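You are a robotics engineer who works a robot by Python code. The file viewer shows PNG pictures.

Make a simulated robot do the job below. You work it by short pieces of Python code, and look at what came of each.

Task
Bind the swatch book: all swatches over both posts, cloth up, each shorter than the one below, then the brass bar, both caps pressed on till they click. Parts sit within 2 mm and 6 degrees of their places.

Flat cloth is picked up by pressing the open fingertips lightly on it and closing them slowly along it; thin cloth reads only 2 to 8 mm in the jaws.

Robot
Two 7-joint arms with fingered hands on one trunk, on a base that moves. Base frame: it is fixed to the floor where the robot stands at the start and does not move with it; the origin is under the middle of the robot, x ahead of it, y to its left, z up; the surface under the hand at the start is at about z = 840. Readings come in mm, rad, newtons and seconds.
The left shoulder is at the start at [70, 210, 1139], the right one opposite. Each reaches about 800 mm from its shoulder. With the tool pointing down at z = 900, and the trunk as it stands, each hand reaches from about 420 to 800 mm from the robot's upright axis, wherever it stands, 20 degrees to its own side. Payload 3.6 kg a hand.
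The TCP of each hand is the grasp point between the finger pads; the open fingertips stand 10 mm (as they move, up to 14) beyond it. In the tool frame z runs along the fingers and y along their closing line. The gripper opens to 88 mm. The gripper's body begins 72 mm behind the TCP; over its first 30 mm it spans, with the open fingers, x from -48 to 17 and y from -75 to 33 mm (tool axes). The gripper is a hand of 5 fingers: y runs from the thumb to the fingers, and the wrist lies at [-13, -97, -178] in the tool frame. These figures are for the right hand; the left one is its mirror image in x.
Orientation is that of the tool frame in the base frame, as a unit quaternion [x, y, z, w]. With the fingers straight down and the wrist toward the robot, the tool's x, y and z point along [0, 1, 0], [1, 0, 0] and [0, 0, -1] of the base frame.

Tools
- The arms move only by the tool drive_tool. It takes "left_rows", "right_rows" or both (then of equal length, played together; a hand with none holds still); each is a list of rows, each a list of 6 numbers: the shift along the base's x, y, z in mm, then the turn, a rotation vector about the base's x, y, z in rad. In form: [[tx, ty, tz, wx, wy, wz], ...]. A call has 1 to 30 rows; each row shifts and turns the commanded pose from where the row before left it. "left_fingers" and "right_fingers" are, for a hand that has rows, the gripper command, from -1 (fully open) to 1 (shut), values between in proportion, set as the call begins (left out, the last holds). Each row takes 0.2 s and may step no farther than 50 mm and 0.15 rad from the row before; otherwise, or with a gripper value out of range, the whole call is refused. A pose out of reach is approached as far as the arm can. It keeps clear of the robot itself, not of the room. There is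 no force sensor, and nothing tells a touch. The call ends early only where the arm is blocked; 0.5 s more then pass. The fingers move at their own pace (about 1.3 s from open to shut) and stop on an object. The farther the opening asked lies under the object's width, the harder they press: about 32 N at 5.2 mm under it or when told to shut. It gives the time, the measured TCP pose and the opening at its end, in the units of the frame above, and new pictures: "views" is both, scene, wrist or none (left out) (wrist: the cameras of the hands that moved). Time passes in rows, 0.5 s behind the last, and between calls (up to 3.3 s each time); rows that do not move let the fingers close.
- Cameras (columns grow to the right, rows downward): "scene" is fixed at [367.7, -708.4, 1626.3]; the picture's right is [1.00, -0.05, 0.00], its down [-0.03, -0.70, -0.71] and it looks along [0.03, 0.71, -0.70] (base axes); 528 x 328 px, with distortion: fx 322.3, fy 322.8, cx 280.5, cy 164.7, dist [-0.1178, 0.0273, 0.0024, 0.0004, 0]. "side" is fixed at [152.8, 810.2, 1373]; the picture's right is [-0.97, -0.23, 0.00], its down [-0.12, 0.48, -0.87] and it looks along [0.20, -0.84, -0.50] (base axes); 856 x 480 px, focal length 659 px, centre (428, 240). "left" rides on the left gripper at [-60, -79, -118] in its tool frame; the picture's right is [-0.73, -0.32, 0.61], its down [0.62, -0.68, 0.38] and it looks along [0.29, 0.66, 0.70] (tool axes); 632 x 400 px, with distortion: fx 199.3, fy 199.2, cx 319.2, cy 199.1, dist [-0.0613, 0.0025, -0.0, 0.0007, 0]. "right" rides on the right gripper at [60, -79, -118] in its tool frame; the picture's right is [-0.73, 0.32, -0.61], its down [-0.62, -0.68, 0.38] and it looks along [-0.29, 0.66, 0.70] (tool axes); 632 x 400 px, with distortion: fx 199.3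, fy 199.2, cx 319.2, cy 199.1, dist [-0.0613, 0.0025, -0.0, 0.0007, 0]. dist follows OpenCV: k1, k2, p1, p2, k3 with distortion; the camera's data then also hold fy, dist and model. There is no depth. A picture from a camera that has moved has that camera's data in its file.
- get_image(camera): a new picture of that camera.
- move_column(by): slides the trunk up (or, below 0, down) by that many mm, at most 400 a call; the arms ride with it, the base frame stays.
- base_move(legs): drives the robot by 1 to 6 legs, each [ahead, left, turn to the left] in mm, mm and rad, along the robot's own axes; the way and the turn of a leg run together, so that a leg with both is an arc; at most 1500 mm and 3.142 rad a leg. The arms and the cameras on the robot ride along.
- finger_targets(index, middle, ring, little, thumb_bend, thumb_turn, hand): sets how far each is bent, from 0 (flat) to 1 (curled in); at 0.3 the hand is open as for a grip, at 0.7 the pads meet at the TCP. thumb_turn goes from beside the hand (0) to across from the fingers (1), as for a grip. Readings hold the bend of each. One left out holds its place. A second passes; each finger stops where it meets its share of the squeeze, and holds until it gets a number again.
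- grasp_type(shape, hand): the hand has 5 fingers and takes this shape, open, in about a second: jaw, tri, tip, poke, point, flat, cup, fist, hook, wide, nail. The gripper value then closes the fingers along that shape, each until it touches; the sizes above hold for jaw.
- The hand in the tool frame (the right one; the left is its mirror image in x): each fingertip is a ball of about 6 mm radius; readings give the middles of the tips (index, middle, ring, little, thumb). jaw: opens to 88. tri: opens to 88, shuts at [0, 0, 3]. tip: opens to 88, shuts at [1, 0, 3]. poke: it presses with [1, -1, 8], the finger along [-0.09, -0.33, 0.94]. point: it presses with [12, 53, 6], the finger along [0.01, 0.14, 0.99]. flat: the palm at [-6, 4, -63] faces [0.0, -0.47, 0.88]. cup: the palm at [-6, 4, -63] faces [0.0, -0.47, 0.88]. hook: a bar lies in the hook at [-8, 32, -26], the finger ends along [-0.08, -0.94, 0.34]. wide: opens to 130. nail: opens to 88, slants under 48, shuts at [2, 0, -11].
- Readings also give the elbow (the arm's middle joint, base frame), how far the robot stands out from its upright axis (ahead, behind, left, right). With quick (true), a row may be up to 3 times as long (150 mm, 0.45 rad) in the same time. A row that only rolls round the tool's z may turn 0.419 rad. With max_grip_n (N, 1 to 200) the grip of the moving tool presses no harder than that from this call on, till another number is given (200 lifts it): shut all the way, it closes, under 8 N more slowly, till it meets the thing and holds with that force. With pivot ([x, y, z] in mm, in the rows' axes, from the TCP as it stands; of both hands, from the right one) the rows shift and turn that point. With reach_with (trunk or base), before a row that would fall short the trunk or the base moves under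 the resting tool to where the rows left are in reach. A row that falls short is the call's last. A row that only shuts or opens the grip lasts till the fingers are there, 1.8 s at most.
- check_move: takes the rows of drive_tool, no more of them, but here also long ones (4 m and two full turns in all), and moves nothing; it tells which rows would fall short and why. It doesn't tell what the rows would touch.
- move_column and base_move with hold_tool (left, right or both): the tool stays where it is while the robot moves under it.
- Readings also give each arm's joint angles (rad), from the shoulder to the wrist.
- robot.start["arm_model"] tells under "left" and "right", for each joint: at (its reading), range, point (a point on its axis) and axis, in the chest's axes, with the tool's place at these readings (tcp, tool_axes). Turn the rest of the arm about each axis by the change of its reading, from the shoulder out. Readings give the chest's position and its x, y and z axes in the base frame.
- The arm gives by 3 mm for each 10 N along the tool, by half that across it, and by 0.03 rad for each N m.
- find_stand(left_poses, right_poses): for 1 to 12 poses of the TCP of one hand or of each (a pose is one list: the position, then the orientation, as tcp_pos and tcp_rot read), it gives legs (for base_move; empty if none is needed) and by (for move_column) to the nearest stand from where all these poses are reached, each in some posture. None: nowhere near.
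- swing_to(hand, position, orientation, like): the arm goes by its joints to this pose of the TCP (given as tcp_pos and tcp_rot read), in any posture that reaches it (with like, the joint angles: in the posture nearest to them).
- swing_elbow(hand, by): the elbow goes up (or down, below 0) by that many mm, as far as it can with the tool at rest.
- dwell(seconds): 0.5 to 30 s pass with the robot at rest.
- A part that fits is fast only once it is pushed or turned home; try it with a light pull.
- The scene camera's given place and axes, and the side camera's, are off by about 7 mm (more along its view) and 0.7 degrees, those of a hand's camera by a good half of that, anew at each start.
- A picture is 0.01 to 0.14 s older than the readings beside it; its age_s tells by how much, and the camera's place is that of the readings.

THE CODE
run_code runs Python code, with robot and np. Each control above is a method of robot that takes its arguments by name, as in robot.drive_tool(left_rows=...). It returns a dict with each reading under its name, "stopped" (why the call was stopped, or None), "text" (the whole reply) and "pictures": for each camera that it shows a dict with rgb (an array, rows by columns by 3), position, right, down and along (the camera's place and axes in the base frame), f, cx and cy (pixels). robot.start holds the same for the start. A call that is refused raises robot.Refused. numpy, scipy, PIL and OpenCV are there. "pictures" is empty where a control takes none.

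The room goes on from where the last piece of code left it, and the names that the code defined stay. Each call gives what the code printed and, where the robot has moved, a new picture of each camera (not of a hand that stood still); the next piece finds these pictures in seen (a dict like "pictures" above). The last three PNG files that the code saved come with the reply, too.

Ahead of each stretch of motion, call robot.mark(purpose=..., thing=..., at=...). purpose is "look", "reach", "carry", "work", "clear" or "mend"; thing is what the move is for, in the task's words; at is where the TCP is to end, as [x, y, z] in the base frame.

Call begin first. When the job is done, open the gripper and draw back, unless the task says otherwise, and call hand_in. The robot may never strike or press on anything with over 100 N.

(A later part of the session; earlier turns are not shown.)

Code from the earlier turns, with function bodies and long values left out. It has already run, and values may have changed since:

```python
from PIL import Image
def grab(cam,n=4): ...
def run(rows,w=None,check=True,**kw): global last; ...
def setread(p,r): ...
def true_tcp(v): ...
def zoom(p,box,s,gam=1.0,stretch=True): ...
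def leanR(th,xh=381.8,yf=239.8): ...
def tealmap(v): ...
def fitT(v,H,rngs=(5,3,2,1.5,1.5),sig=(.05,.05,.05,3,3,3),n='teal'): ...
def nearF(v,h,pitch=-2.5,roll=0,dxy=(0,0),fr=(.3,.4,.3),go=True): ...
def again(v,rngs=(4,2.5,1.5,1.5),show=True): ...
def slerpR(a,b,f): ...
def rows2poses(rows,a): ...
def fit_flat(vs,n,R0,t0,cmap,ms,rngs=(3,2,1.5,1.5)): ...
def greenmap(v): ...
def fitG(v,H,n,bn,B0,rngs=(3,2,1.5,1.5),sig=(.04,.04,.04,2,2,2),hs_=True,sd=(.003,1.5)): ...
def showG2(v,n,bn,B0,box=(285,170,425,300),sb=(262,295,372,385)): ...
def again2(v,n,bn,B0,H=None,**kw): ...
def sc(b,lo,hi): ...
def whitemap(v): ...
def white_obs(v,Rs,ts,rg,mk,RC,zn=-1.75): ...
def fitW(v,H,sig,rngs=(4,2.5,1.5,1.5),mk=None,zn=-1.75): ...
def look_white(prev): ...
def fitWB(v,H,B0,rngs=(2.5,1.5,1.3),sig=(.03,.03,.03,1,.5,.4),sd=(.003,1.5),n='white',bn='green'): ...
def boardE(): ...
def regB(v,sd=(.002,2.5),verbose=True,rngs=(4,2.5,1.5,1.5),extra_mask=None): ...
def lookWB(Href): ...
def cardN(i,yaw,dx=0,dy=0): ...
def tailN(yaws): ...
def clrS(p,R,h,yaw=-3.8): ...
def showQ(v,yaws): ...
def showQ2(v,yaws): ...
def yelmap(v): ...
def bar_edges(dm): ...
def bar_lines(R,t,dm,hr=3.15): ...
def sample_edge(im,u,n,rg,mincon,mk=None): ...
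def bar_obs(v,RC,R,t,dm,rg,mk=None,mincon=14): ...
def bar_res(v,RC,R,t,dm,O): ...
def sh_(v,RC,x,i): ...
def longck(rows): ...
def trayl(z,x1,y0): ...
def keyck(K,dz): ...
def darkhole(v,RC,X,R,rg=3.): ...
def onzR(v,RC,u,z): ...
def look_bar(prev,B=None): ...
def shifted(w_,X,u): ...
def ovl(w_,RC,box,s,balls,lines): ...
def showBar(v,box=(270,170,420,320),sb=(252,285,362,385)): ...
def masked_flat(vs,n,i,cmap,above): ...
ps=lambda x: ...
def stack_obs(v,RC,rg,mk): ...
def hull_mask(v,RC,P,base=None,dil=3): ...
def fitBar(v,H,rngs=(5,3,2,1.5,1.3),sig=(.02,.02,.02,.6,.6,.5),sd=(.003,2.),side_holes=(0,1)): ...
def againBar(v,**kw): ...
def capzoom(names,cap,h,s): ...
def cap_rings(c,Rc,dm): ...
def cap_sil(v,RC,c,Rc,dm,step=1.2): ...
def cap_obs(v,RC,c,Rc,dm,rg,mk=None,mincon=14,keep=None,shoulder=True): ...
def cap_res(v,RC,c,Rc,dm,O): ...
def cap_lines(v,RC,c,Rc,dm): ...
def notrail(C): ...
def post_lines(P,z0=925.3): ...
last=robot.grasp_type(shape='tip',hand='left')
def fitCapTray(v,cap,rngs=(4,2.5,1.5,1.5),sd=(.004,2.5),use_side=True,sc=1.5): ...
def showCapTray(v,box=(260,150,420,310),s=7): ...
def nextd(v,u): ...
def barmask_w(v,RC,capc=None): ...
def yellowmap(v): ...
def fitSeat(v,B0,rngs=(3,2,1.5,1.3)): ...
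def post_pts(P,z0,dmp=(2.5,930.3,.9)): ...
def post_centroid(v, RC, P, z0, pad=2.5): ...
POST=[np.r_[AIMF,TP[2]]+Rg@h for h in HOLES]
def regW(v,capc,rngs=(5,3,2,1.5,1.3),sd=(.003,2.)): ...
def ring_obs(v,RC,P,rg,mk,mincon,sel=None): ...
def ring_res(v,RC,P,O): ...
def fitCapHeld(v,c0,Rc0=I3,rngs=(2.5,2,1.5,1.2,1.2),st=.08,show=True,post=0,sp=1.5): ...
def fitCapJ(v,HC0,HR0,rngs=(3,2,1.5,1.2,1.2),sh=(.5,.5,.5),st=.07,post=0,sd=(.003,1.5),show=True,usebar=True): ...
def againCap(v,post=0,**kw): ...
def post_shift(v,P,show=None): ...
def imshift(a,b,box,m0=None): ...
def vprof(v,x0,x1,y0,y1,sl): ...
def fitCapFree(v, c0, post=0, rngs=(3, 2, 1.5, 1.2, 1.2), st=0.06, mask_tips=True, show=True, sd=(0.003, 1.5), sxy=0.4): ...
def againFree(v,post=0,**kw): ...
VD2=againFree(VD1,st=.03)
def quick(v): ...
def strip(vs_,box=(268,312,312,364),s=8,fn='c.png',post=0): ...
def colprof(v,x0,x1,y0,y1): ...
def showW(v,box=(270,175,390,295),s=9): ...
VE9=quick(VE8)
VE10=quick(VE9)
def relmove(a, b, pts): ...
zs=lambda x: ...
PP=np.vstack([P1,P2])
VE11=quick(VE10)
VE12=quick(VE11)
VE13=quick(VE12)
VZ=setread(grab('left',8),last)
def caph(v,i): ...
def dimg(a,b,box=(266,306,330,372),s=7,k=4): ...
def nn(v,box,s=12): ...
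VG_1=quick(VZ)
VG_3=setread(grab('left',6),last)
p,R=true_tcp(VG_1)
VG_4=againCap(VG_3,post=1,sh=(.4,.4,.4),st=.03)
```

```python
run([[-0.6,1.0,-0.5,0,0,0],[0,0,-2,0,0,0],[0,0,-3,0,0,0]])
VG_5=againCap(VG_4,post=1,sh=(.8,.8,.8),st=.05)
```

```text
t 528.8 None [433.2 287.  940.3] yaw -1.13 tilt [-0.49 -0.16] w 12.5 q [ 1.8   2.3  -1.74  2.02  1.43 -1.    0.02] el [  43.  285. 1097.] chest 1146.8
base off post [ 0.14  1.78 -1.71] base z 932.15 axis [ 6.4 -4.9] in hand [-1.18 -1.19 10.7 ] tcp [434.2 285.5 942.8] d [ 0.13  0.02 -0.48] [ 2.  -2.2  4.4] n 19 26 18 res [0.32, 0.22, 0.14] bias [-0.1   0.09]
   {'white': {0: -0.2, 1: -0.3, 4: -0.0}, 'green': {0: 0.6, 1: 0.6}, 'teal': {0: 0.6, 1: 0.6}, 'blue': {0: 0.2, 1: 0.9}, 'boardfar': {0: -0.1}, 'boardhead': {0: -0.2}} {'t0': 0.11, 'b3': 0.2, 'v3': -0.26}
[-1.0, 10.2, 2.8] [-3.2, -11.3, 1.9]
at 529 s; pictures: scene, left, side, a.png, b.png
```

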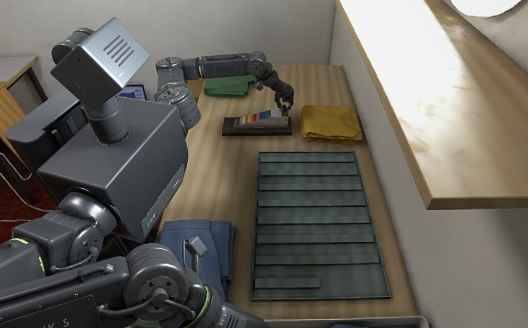

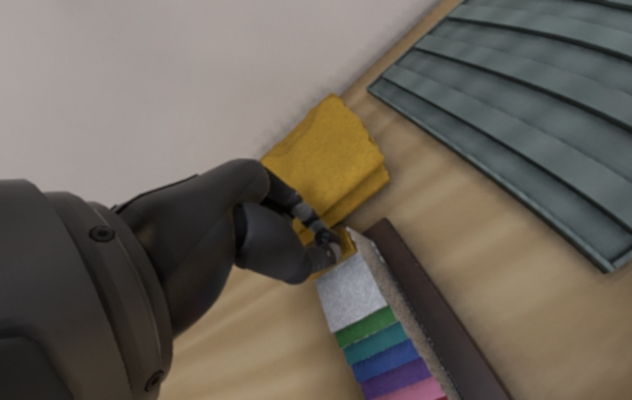

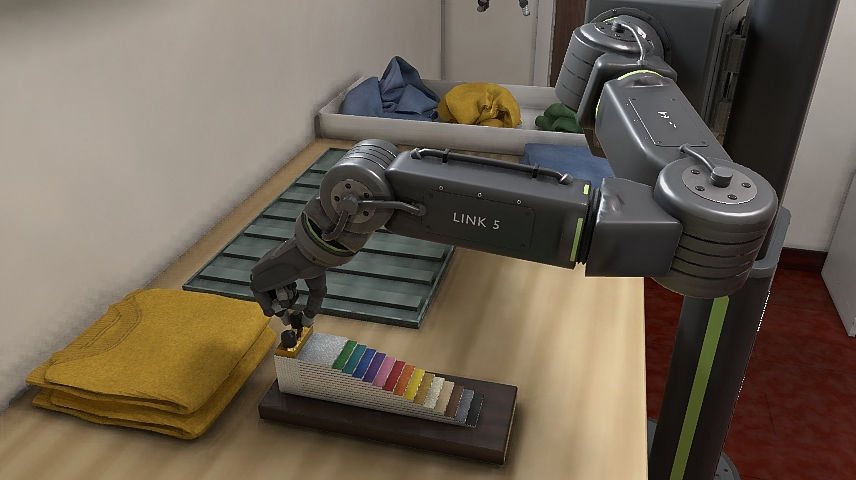

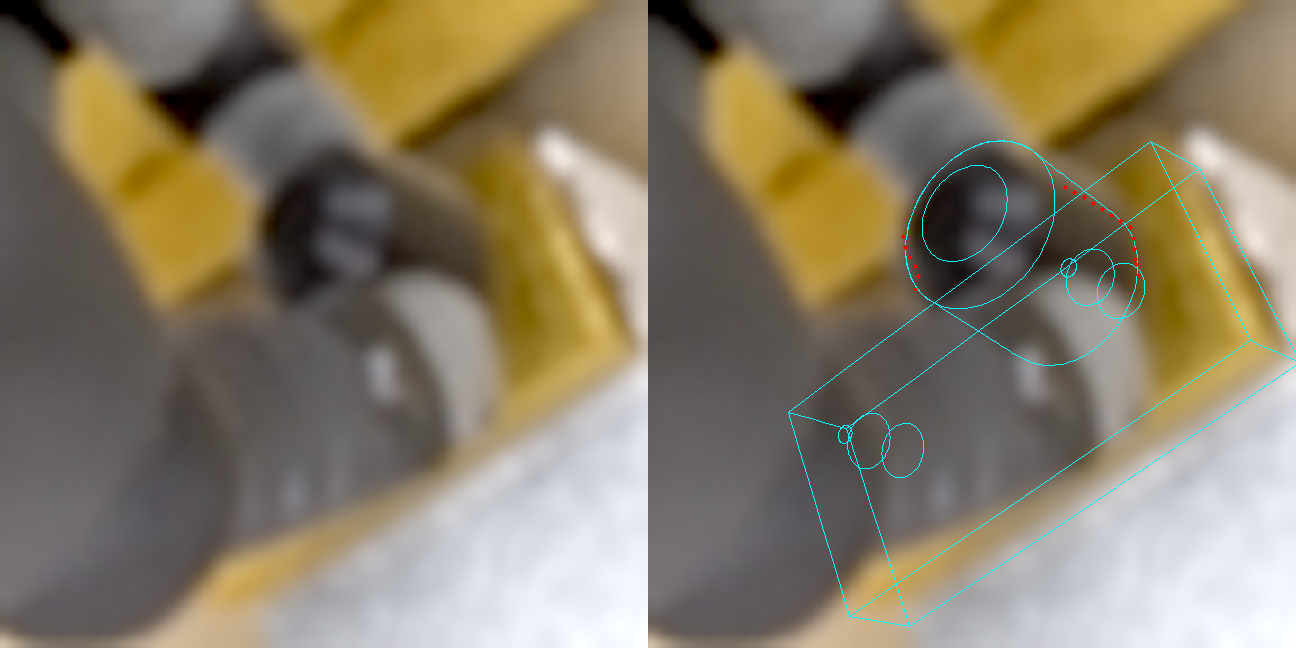

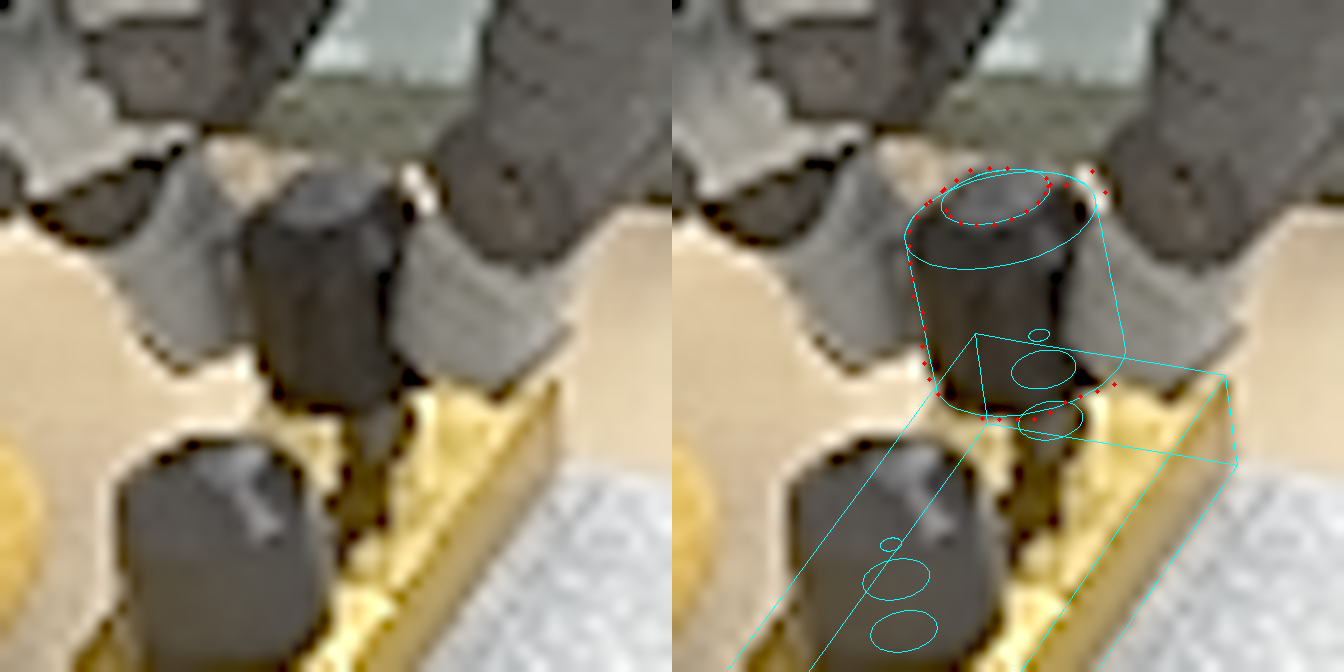

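```python
run([[-0.3,-1.7,0.2,0,0,0]])
VG_6=againCap(VG_5,post=1,sh=(.6,.6,.6),st=.05)
```

```text
t 529.6 None [432.4 286.2 940.1] yaw -1.13 tilt [-0.57 -0.08] w 12.5 q [ 1.8   2.3  -1.74  2.02  1.43 -1.    0.02] el [  43.  286. 1100.] chest 1146.8
base off post [-0.64  1.11 -2.17] base z 931.69 axis [ 6.6 -5. ] in hand [-0.97 -1.36 10.66] tcp [433.6 284.6 942.3] d [ 0.11  0.04 -0.54] [ 1.5 -1.6  3.6] n 16 27 20 res [0.41, 0.17, 0.2] bias [-0.12  0.18]
   {'white': {0: -0.3, 1: -0.4, 4: 0.0}, 'green': {0: 0.5, 1: 0.9}, 'teal': {0: 0.5, 1: 0.9}, 'blue': {0: 0.2}, 'boardfar': {0: -0.1}, 'boardhead': {0: -0.0}} {'t0': 0.86, 'b3': 0.28, 'v3': 0.04}
[-1.0, 10.2, 2.8] [-3.2, -11.3, 1.9]
at 530 s; pictures: scene, side, a.png, b.png
```

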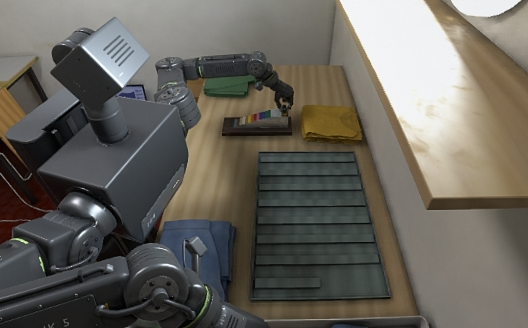

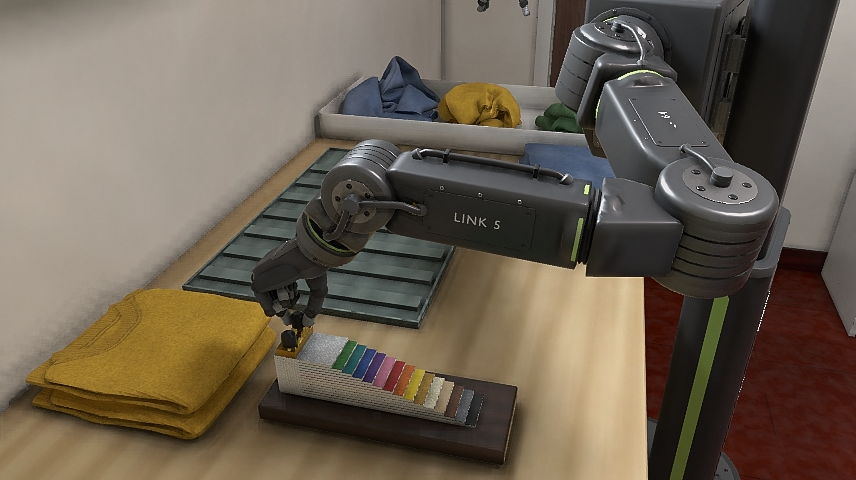

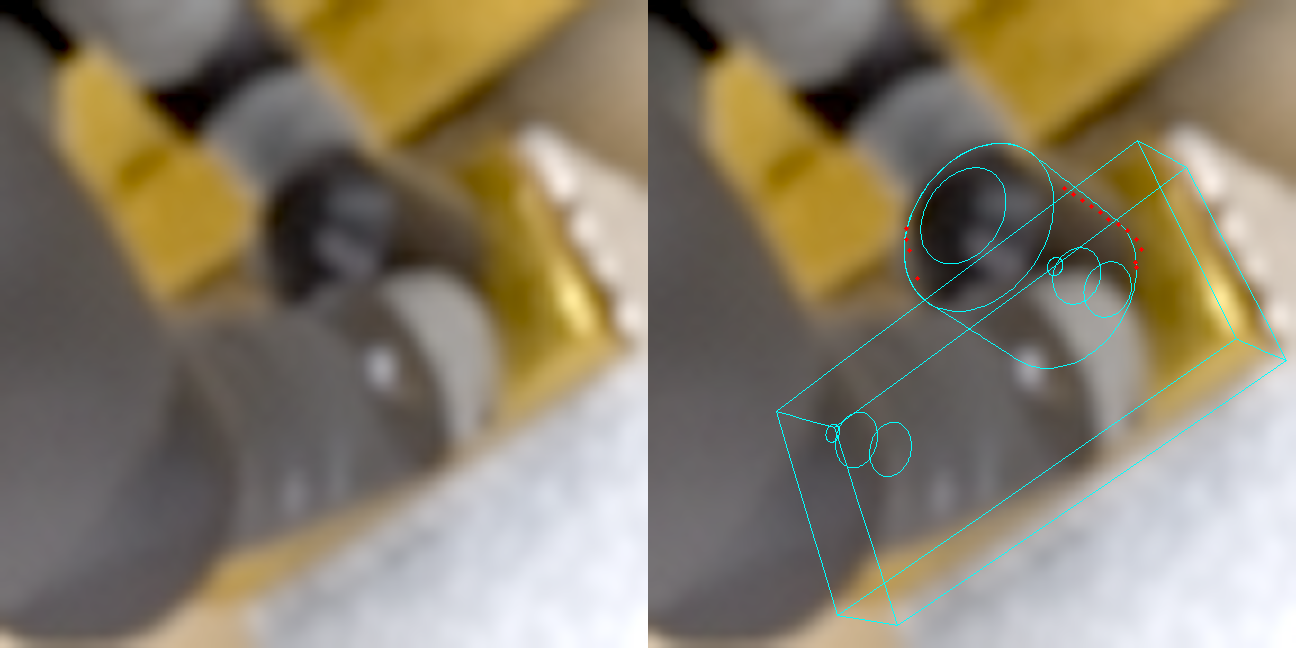

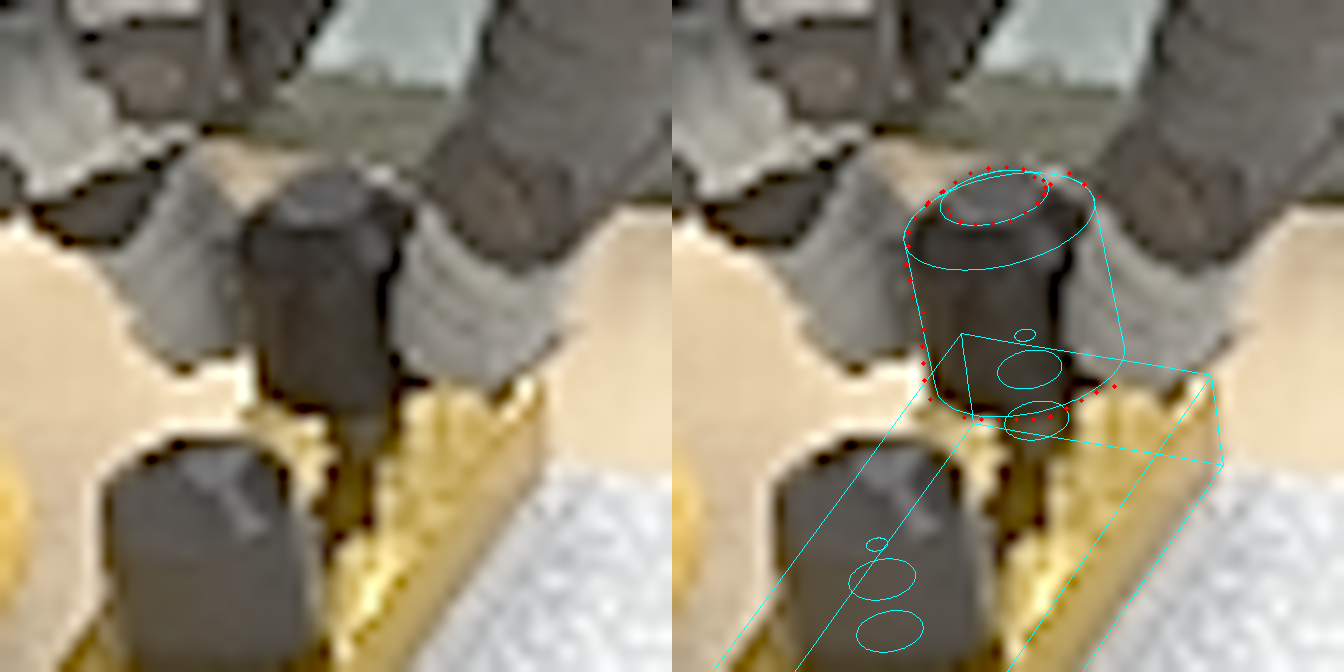

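```python
run([[0.1,-0.5,-1.2,0,0,0],[0,-0.2,-1.5,0,0,0],[0,0,-1.3,0,0,0]])
VG_7=againCap(VG_6,post=1,sh=(.6,.6,.8),st=.05)
```

```text
t 530.7 None [432.7 284.2 935. ] yaw -1.13 tilt [-0.49 -0.16] w 11.4 q [ 1.84  2.31 -1.77  2.02  1.41 -1.    0.02] el [  43.  280. 1097.] chest 1150.0
base off post [-0.79 -0.86 -7.48] base z 926.37 axis [ 6.3 -4.3] in hand [-1.69 -1.29 10.94] tcp [433.4 283.4 937.3] d [ 0.02  0.05 -0.49] [ 1.4 -0.1  2.7] n 16 25 19 res [0.3, 0.48, 0.14] bias [ 0.21 -0.02]
   {'white': {0: -0.2, 1: -0.2, 4: -0.0}, 'green': {0: 0.6}, 'teal': {0: 0.5, 1: 0.9}, 'blue': {0: 0.2}, 'boardfar': {0: 0.3}, 'boardhead': {0: 0.1}} {'b3': 0.17, 'v3': -0.11}
[-1.0, 10.2, 2.8] [-2.0, -11.3, 1.8]
at 531 s; pictures: scene, left, side, a.png, b.png
```

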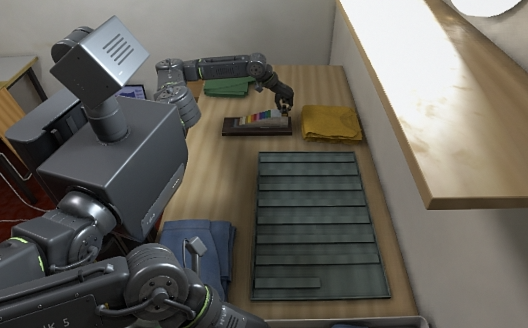

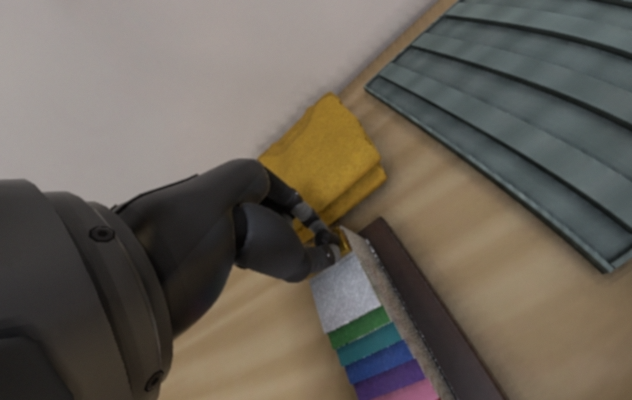

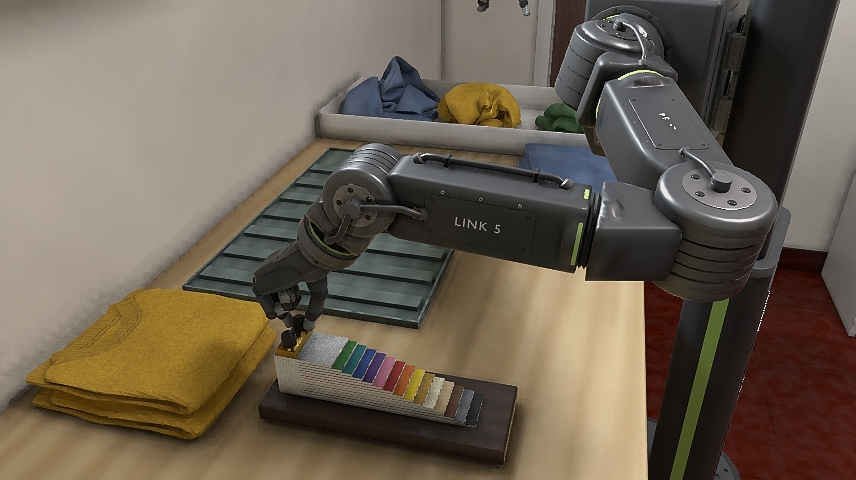

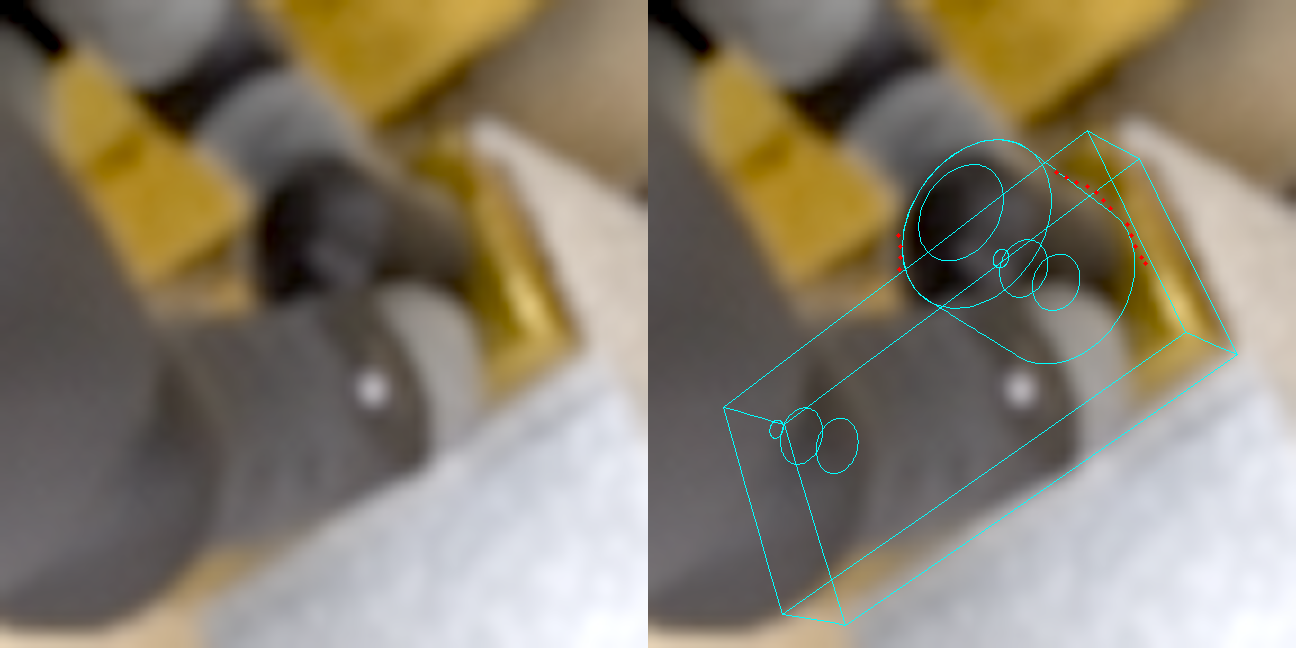

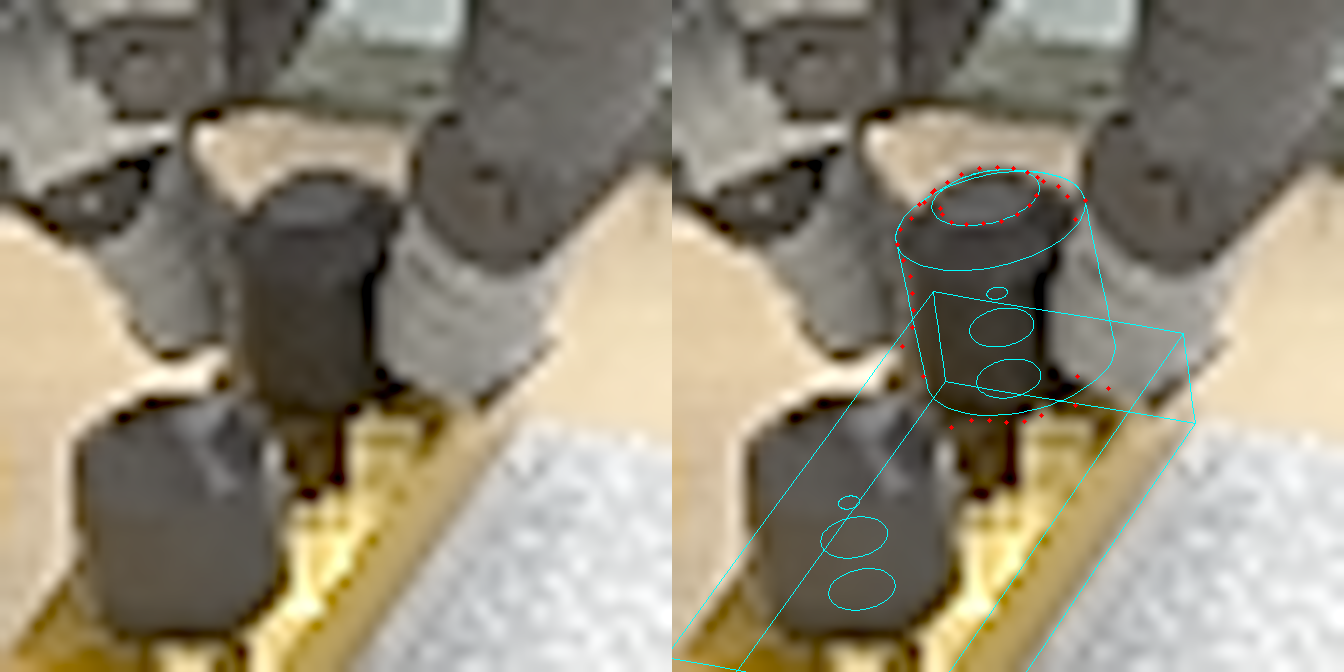

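```python
robot.mark(purpose='work',thing='cap',at=[433,283,953])
run([[0,0,0,0,0,0],[0,0,0,0,0,0],[0,0,4,0,0,0],[0,0,7.5,0,0,0],[0,0,5,0,0,0]],w=23)
VG_8=quick(VG_7); VG_8['d']=nextd(VG_1,VG_8); fitCapFree(VG_8,np.r_[POST[1][:2],926.8],post=1,show=False); print(caph(VG_8,1))
e=true_tcp(VG_8)[0]-np.r_[POST[1][:2]+[.7,.5],953.]; print(e)
dxy=np.clip(-e[:2],-1.5,1.5)*(np.abs(e[:2])>.5)
run([[float(dxy[0]),float(dxy[1]),0,0,0,0],[0,0,0,0,0,0]],w=2,max_grip_n=20)
VG_9=quick(VG_8); fitCapFree(VG_9,np.r_[POST[1][:2],926.8],post=1,st=.03,rngs=(2,1.5,1.2,1.2))
Image.fromarray(np.vstack([np.hstack([zoom(v,(305,215,365,275),7,.6) for v in (VD2,VE9,VG_9)]),np.hstack([zoom(VD2['vs'],(268,313,310,355),10,.6),zoom(VE9['vs'],(279,298,321,340),10,.6),zoom(VG_9['vs'],(279,298,321,340),10,.6)])])).save('c.png')
```

```text
t 533.0 None [432.2 282.  952.4] yaw -1.13 tilt [-0.65  0.01] w 23.1 q [ 1.82  2.3  -1.71  2.03  1.43 -1.04  0.04] el [  45.  283. 1099.] chest 1150.0
[0.2, 18.4, 2.6] [-0.1, -18.5, 2.3]
base off post [ 0.17  0.15 -7.55] base z 926.31 axis [-3. -2.] tcp [433.6 281.6 954.5] tilt [-0.4 -0. ] n 34 30 res [0.32, 0.18] bias [-0.31  0.19]
tips-post [[19.2, -1.3, 951.9], [-17.7, -0.5, 952.1]]
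(np.float64(926.62), np.float64(0.6))
[ 0.06 -1.4   1.46]
t 534.0 None [432.9 284.4 951.3] yaw -1.13 tilt [-0.57 -0.08] w 6.1 q [ 1.82  2.31 -1.71  2.03  1.43 -1.04  0.03] el [  45.  283. 1099.] chest 1150.0
[-1.0, 5.5, 2.8] [0.1, -7.9, 2.2]
base off post [-0.12  0.16 -7.44] base z 926.41 axis [-2.1 -0.8] tcp [433.3 283.6 953.4] tilt [-0.3  0. ] n 26 17 res [0.19, 0.15] bias [-0.18  0.27]
tips-post [[6.0, -0.0, 950.6], [-7.4, 1.5, 951.2]]
at 534 s; pictures: scene, left, side, a.png, b.png, c.png
```

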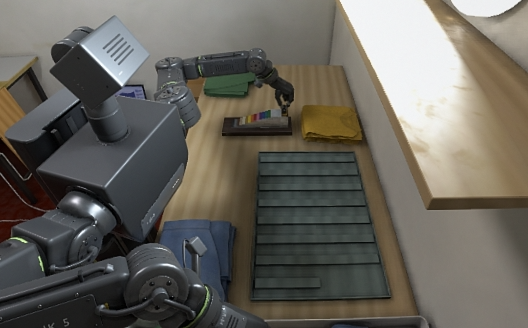

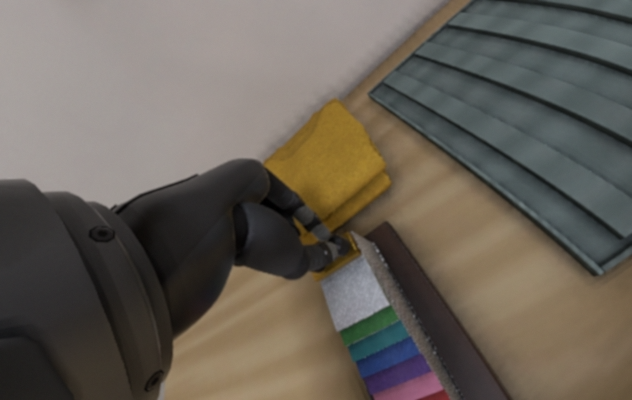

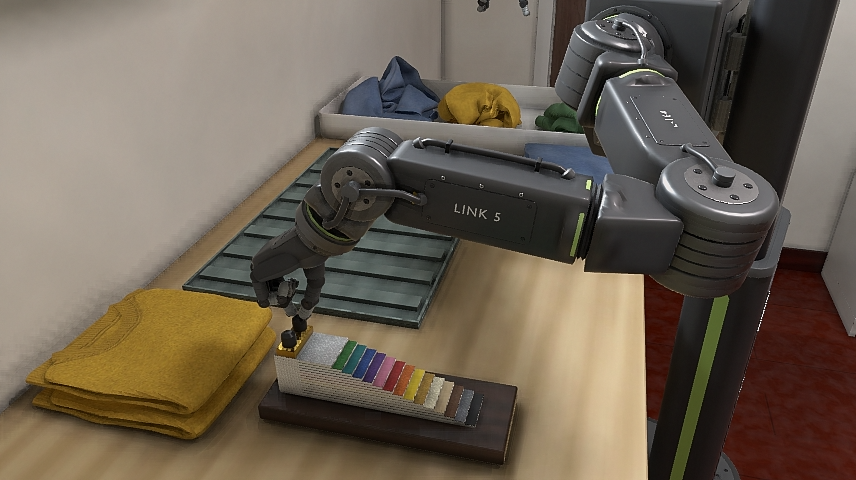

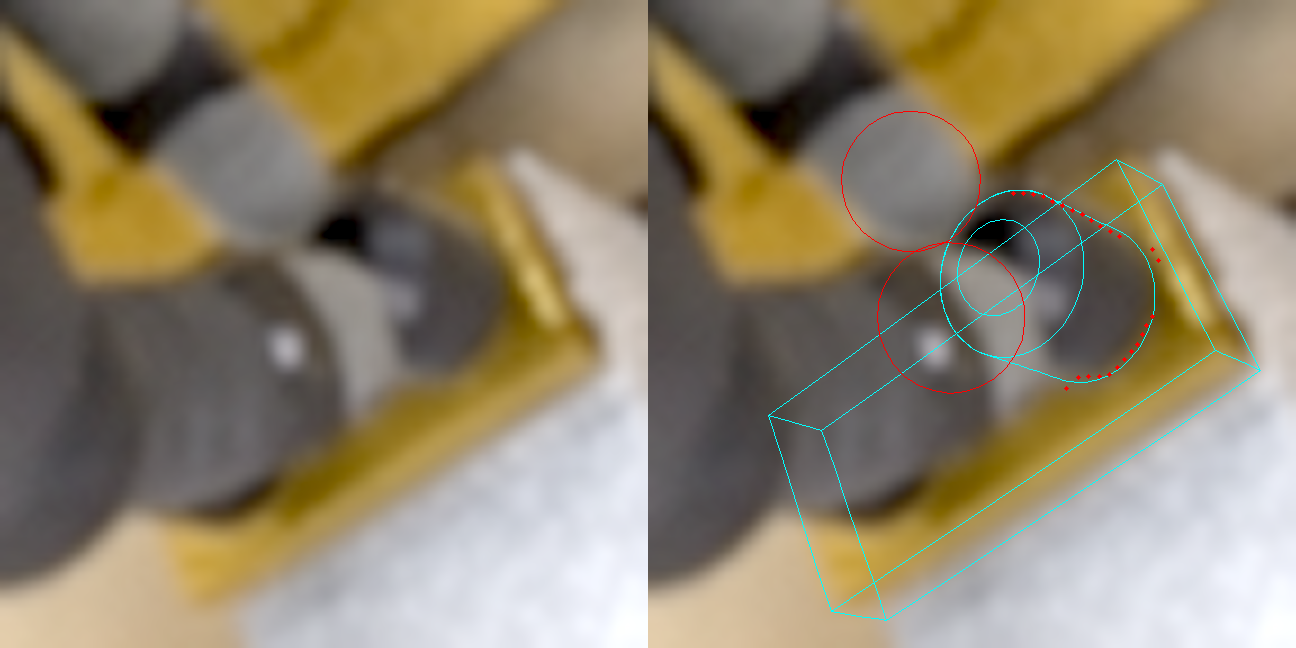

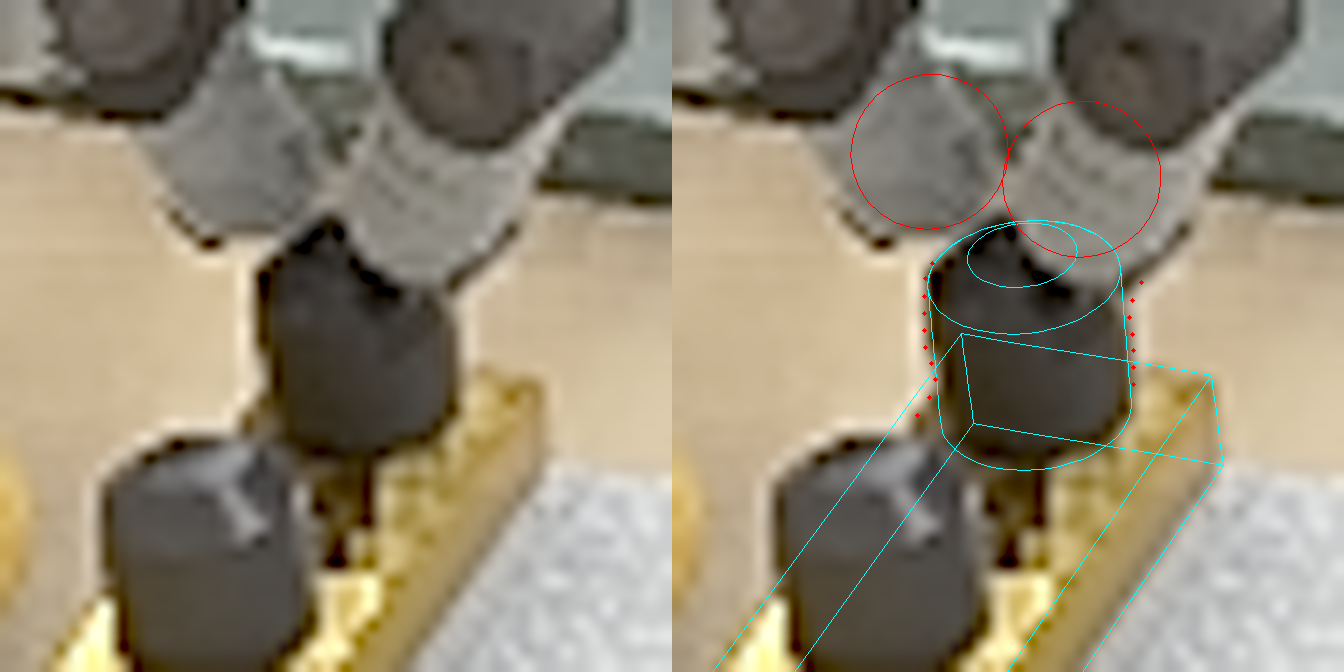

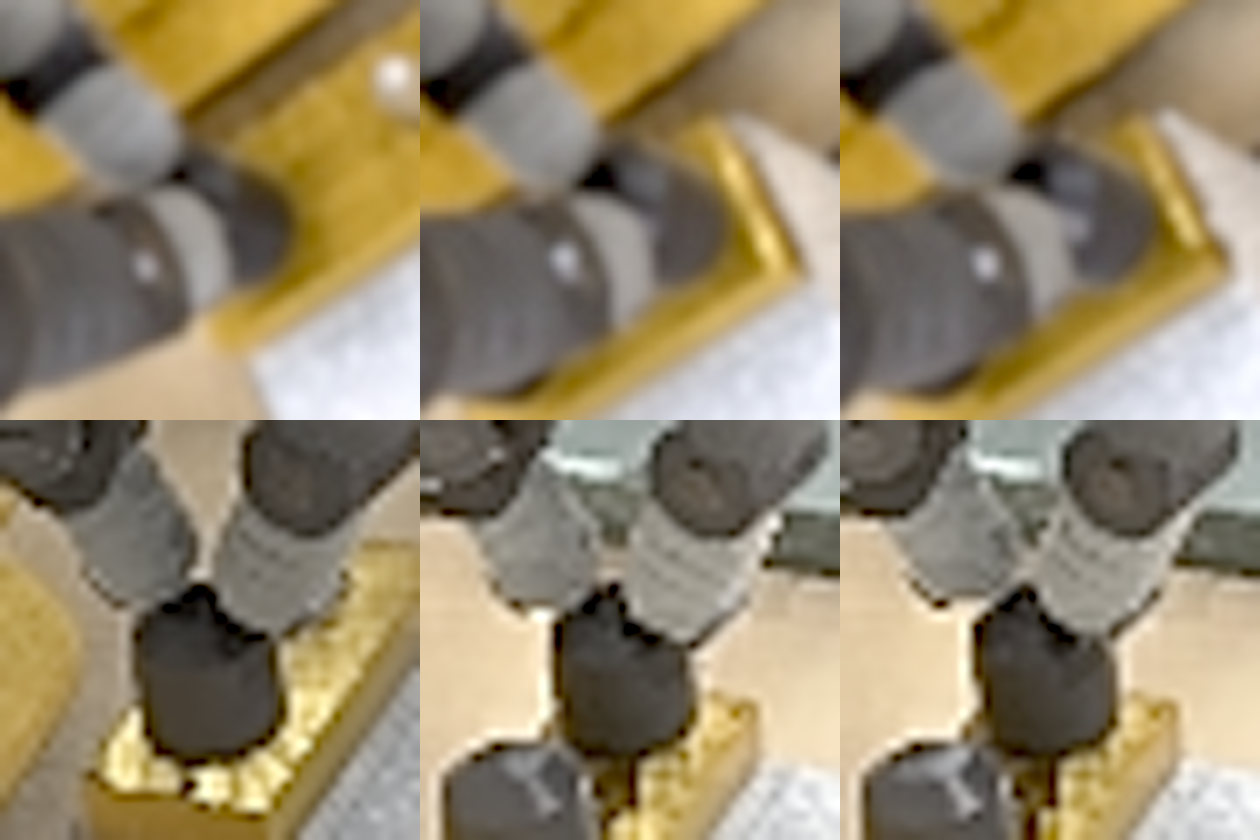

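```python
robot.mark(purpose='work',thing='cap',at=[433,283,945])
ST=[]
for rows in ([[0.6,-0.3,-2,0,0,0],[0,0,-3.5,0,0,0],[0,0.4,-3.5,0,0,0]],[[0,0.5,-3,0,0,0]],[[0,0.5,-3,0,0,0]]):
    run(rows); v=quick(VG_9); ST.append(v); b2=dict(v); b2['d']=nextd(VG_9,v)
    print('   top',colprof(v,298,301,311,321),'bottom',colprof(v,301,304,327,336),relmove(VG_9,b2,PP)[0])
Image.fromarray(np.vstack([np.hstack([nn(v,(286,302,314,339),11) for v in [VG_9]+ST]),np.hstack([nn(v,(286,302,314,339),11) for v in (VE9,VE10,VE11,VE12)])])).save('b.png')
Image.fromarray(np.hstack([dimg(VG_9,v) for v in ST])).save('a.png')
```

```text
t 535.2 None [432.4 283.6 948.7] yaw -1.13 tilt [-0.49 -0.48] w 0.2 q [ 1.82  2.3  -1.73  2.02  1.43 -1.02  0.02] el [  45.  283. 1099.] chest 1149.7
[-2.7, 0.2, 2.4] [0.8, -9.4, 2.8]
   top [54, 68, 66, 73, 70, 76, 70, 60, 51, 29] bottom [21, 20, 20, 16, 7, 62, 59, 94, 79] [ 0.1  -0.61 -2.16]
t 536.1 None [431.8 282.9 947.6] yaw -1.05 tilt [-0.49 -0.81] w 3.9 q [ 1.82  2.3  -1.73  2.02  1.43 -1.01  0.02] el [  44.  282. 1097.] chest 1148.8
[-2.3, 2.4, 0.8] [-0.6, -8.4, 2.9]
   top [41, 57, 51, 59, 60, 68, 50, 41, 21, 3] bottom [21, 19, 18, 14, 6, 63, 59, 94, 79] [-0.89 -0.91 -2.91]
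t 536.9 None [430.1 284.1 949.7] yaw -1.13 tilt [-0.58 -0.89] w 0.0 q [ 1.82  2.3  -1.73  2.02  1.43 -1.01  0.02] el [  43.  282. 1100.] chest 1149.0
[-2.0, 2.0, 2.6] [0.4, -9.0, 3.6]
   top [35, 38, 45, 47, 53, 62, 35, 4, 3, 6] bottom [21, 20, 19, 15, 7, 61, 60, 95, 81] [-2.46 -0.37 -1.29]
at 537 s; pictures: scene, right, left, side, b.png, a.png
```

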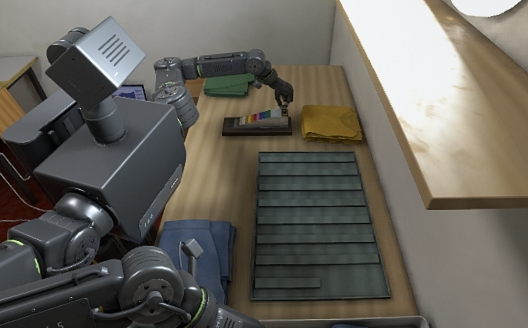

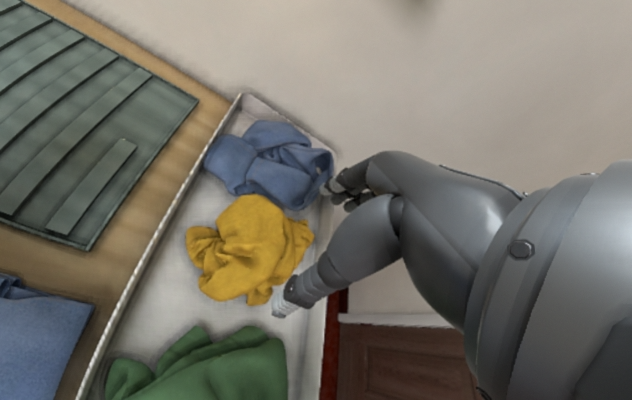

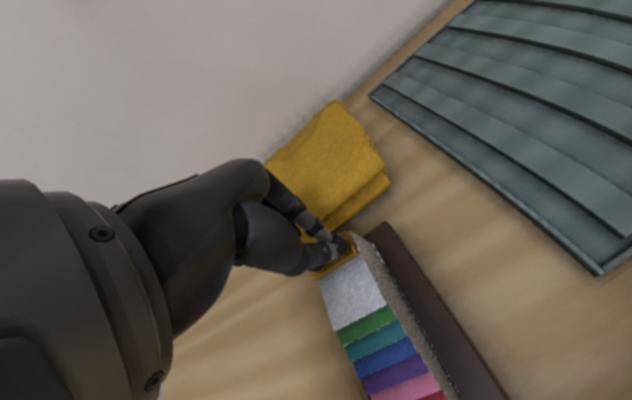

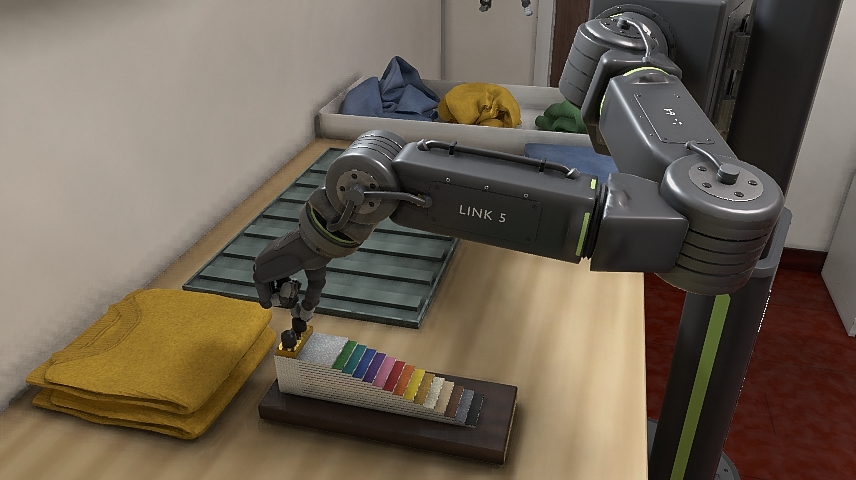

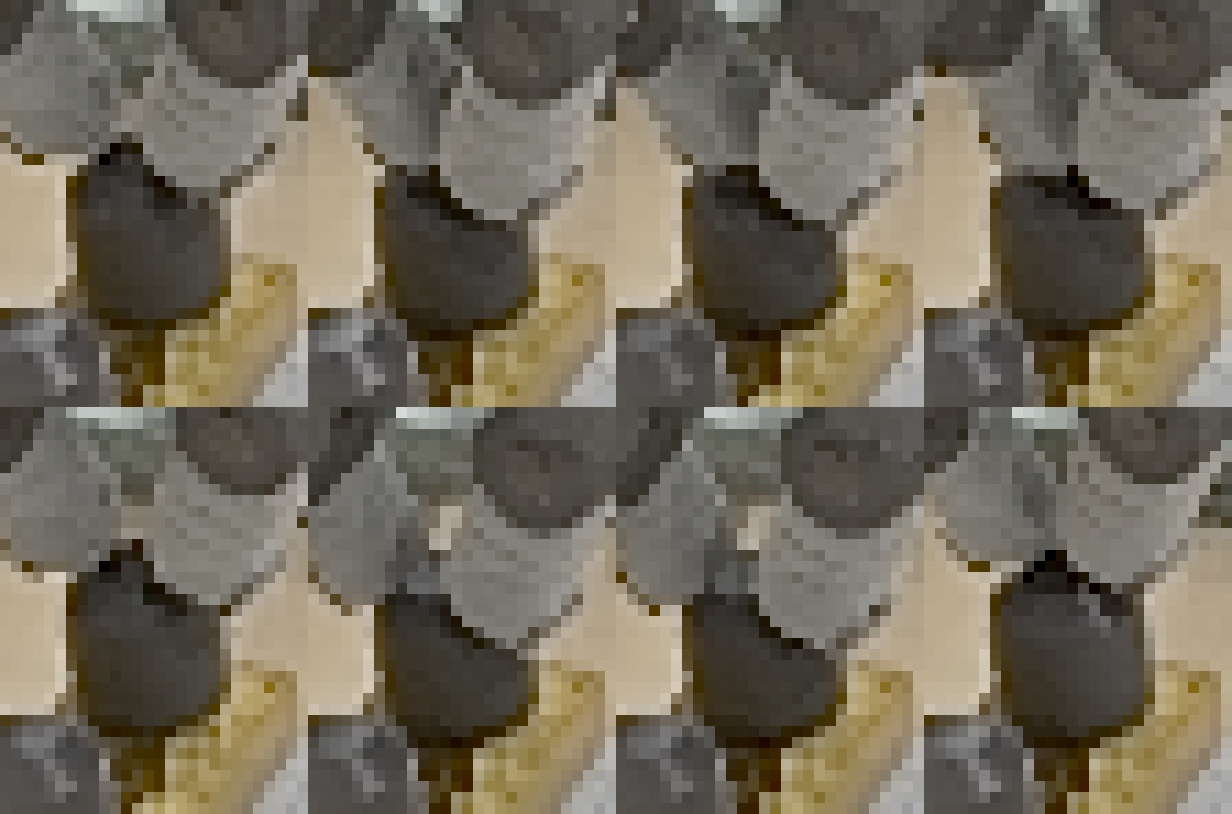

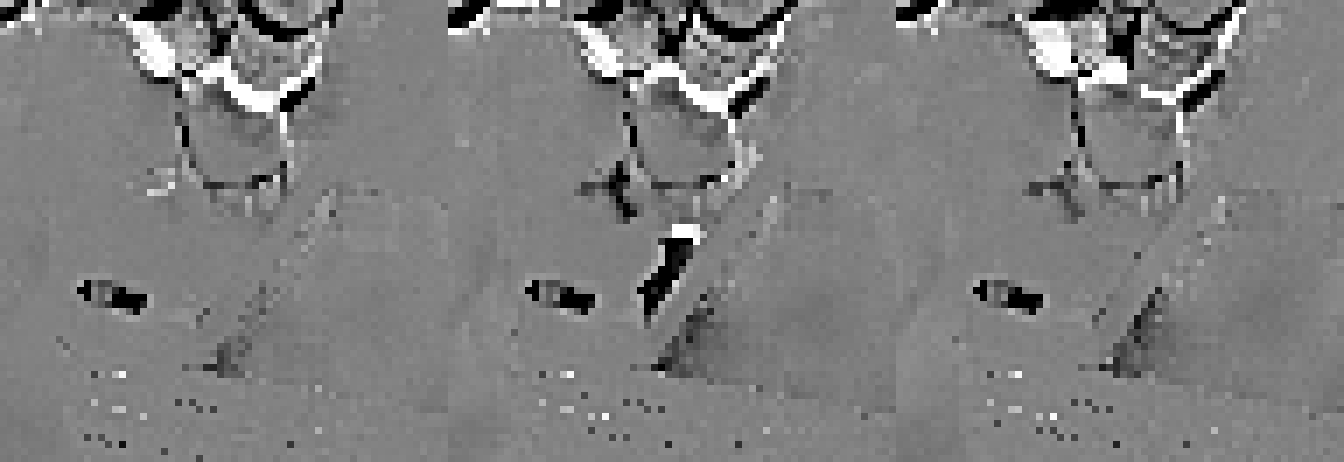

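```python
run([[0,-0.6,4,0,0,0],[0,-0.6,5,0,0,0],[0,-0.2,4,0,0,0],[0,0,1.5,0,0,0]])
VG_10=quick(VG_9)
run([[0,0,0.3,0,0,0],[-0.3,0,-2.5,0,0,0],[0,0,-5,0,0,0],[0,0,-5,0,0,0],[0,0,-2.5,0,0,0]],w=23)
VG_11=quick(VG_10); VG_11['d']=nextd(VG_1,VG_11); fitCapFree(VG_11,np.r_[POST[1][:2],926.],post=1,st=.05,rngs=(2.5,1.5,1.2,1.2)); print(caph(VG_11,1))
for nm,v in (('loose',VG_8),('pressed',ST[2]),('eased',VG_10),('free',VG_11),('1st try',VE13)): print(nm.ljust(8),'top',colprof(v,298,301,311,321),'bottom',colprof(v,301,304,327,336))
Image.fromarray(np.hstack([nn(v,(286,306,314,339),11) for v in (VG_8,VG_10,VG_11,VE13)])).save('c.png')
```

```text
t 538.2 None [432.9 285.5 950.8] yaw -1.13 tilt [-0.57 -0.08] w 0.0 q [ 1.82  2.3  -1.71  2.02  1.43 -1.04  0.03] el [  46.  285. 1098.] chest 1148.3
[-1.0, 4.3, 4.0] [-0.3, -8.3, 2.1]
t 540.1 None [433.6 284.8 935.9] yaw -1.13 tilt [-0.57 -0.24] w 22.8 q [ 1.82  2.3  -1.76  2.02  1.41 -0.99  0.02] el [  41.  285. 1097.] chest 1148.3
[0.0, 18.0, 4.2] [-0.6, -17.9, 2.2]
base off post [ 0.07 -0.8  -8.78] base z 925.07 axis [1.6 3.5] tcp [434.8 284.5 938. ] tilt [-0.4 -0.1] n 34 24 res [0.38, 0.22] bias [-0.01  0.13]
tips-post [[20.0, 1.5, 933.9], [-15.9, 2.0, 935.8]]
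(np.float64(925.76), np.float64(-2.3))
loose    top [81, 76, 93, 23, 27, 30, 31, 21, 23, 22] bottom [19, 18, 17, 9, 26, 73, 60, 90, 78]
pressed  top [35, 38, 45, 47, 53, 62, 35, 4, 3, 6] bottom [21, 20, 19, 15, 7, 61, 60, 95, 81]
eased    top [67, 71, 66, 71, 71, 76, 74, 37, 4, 11] bottom [24, 22, 21, 17, 8, 37, 67, 97, 81]
free     top [89, 82, 91, 104, 37, 49, 50, 46, 21, 15] bottom [12, 10, 12, 13, 6, 8, 15, 14, 17]
1st try  top [89, 81, 90, 103, 35, 44, 45, 43, 20, 17] bottom [12, 15, 15, 13, 8, 8, 13, 13, 17]
at 540 s; pictures: scene, right, left, side, a.png, b.png, c.png
```

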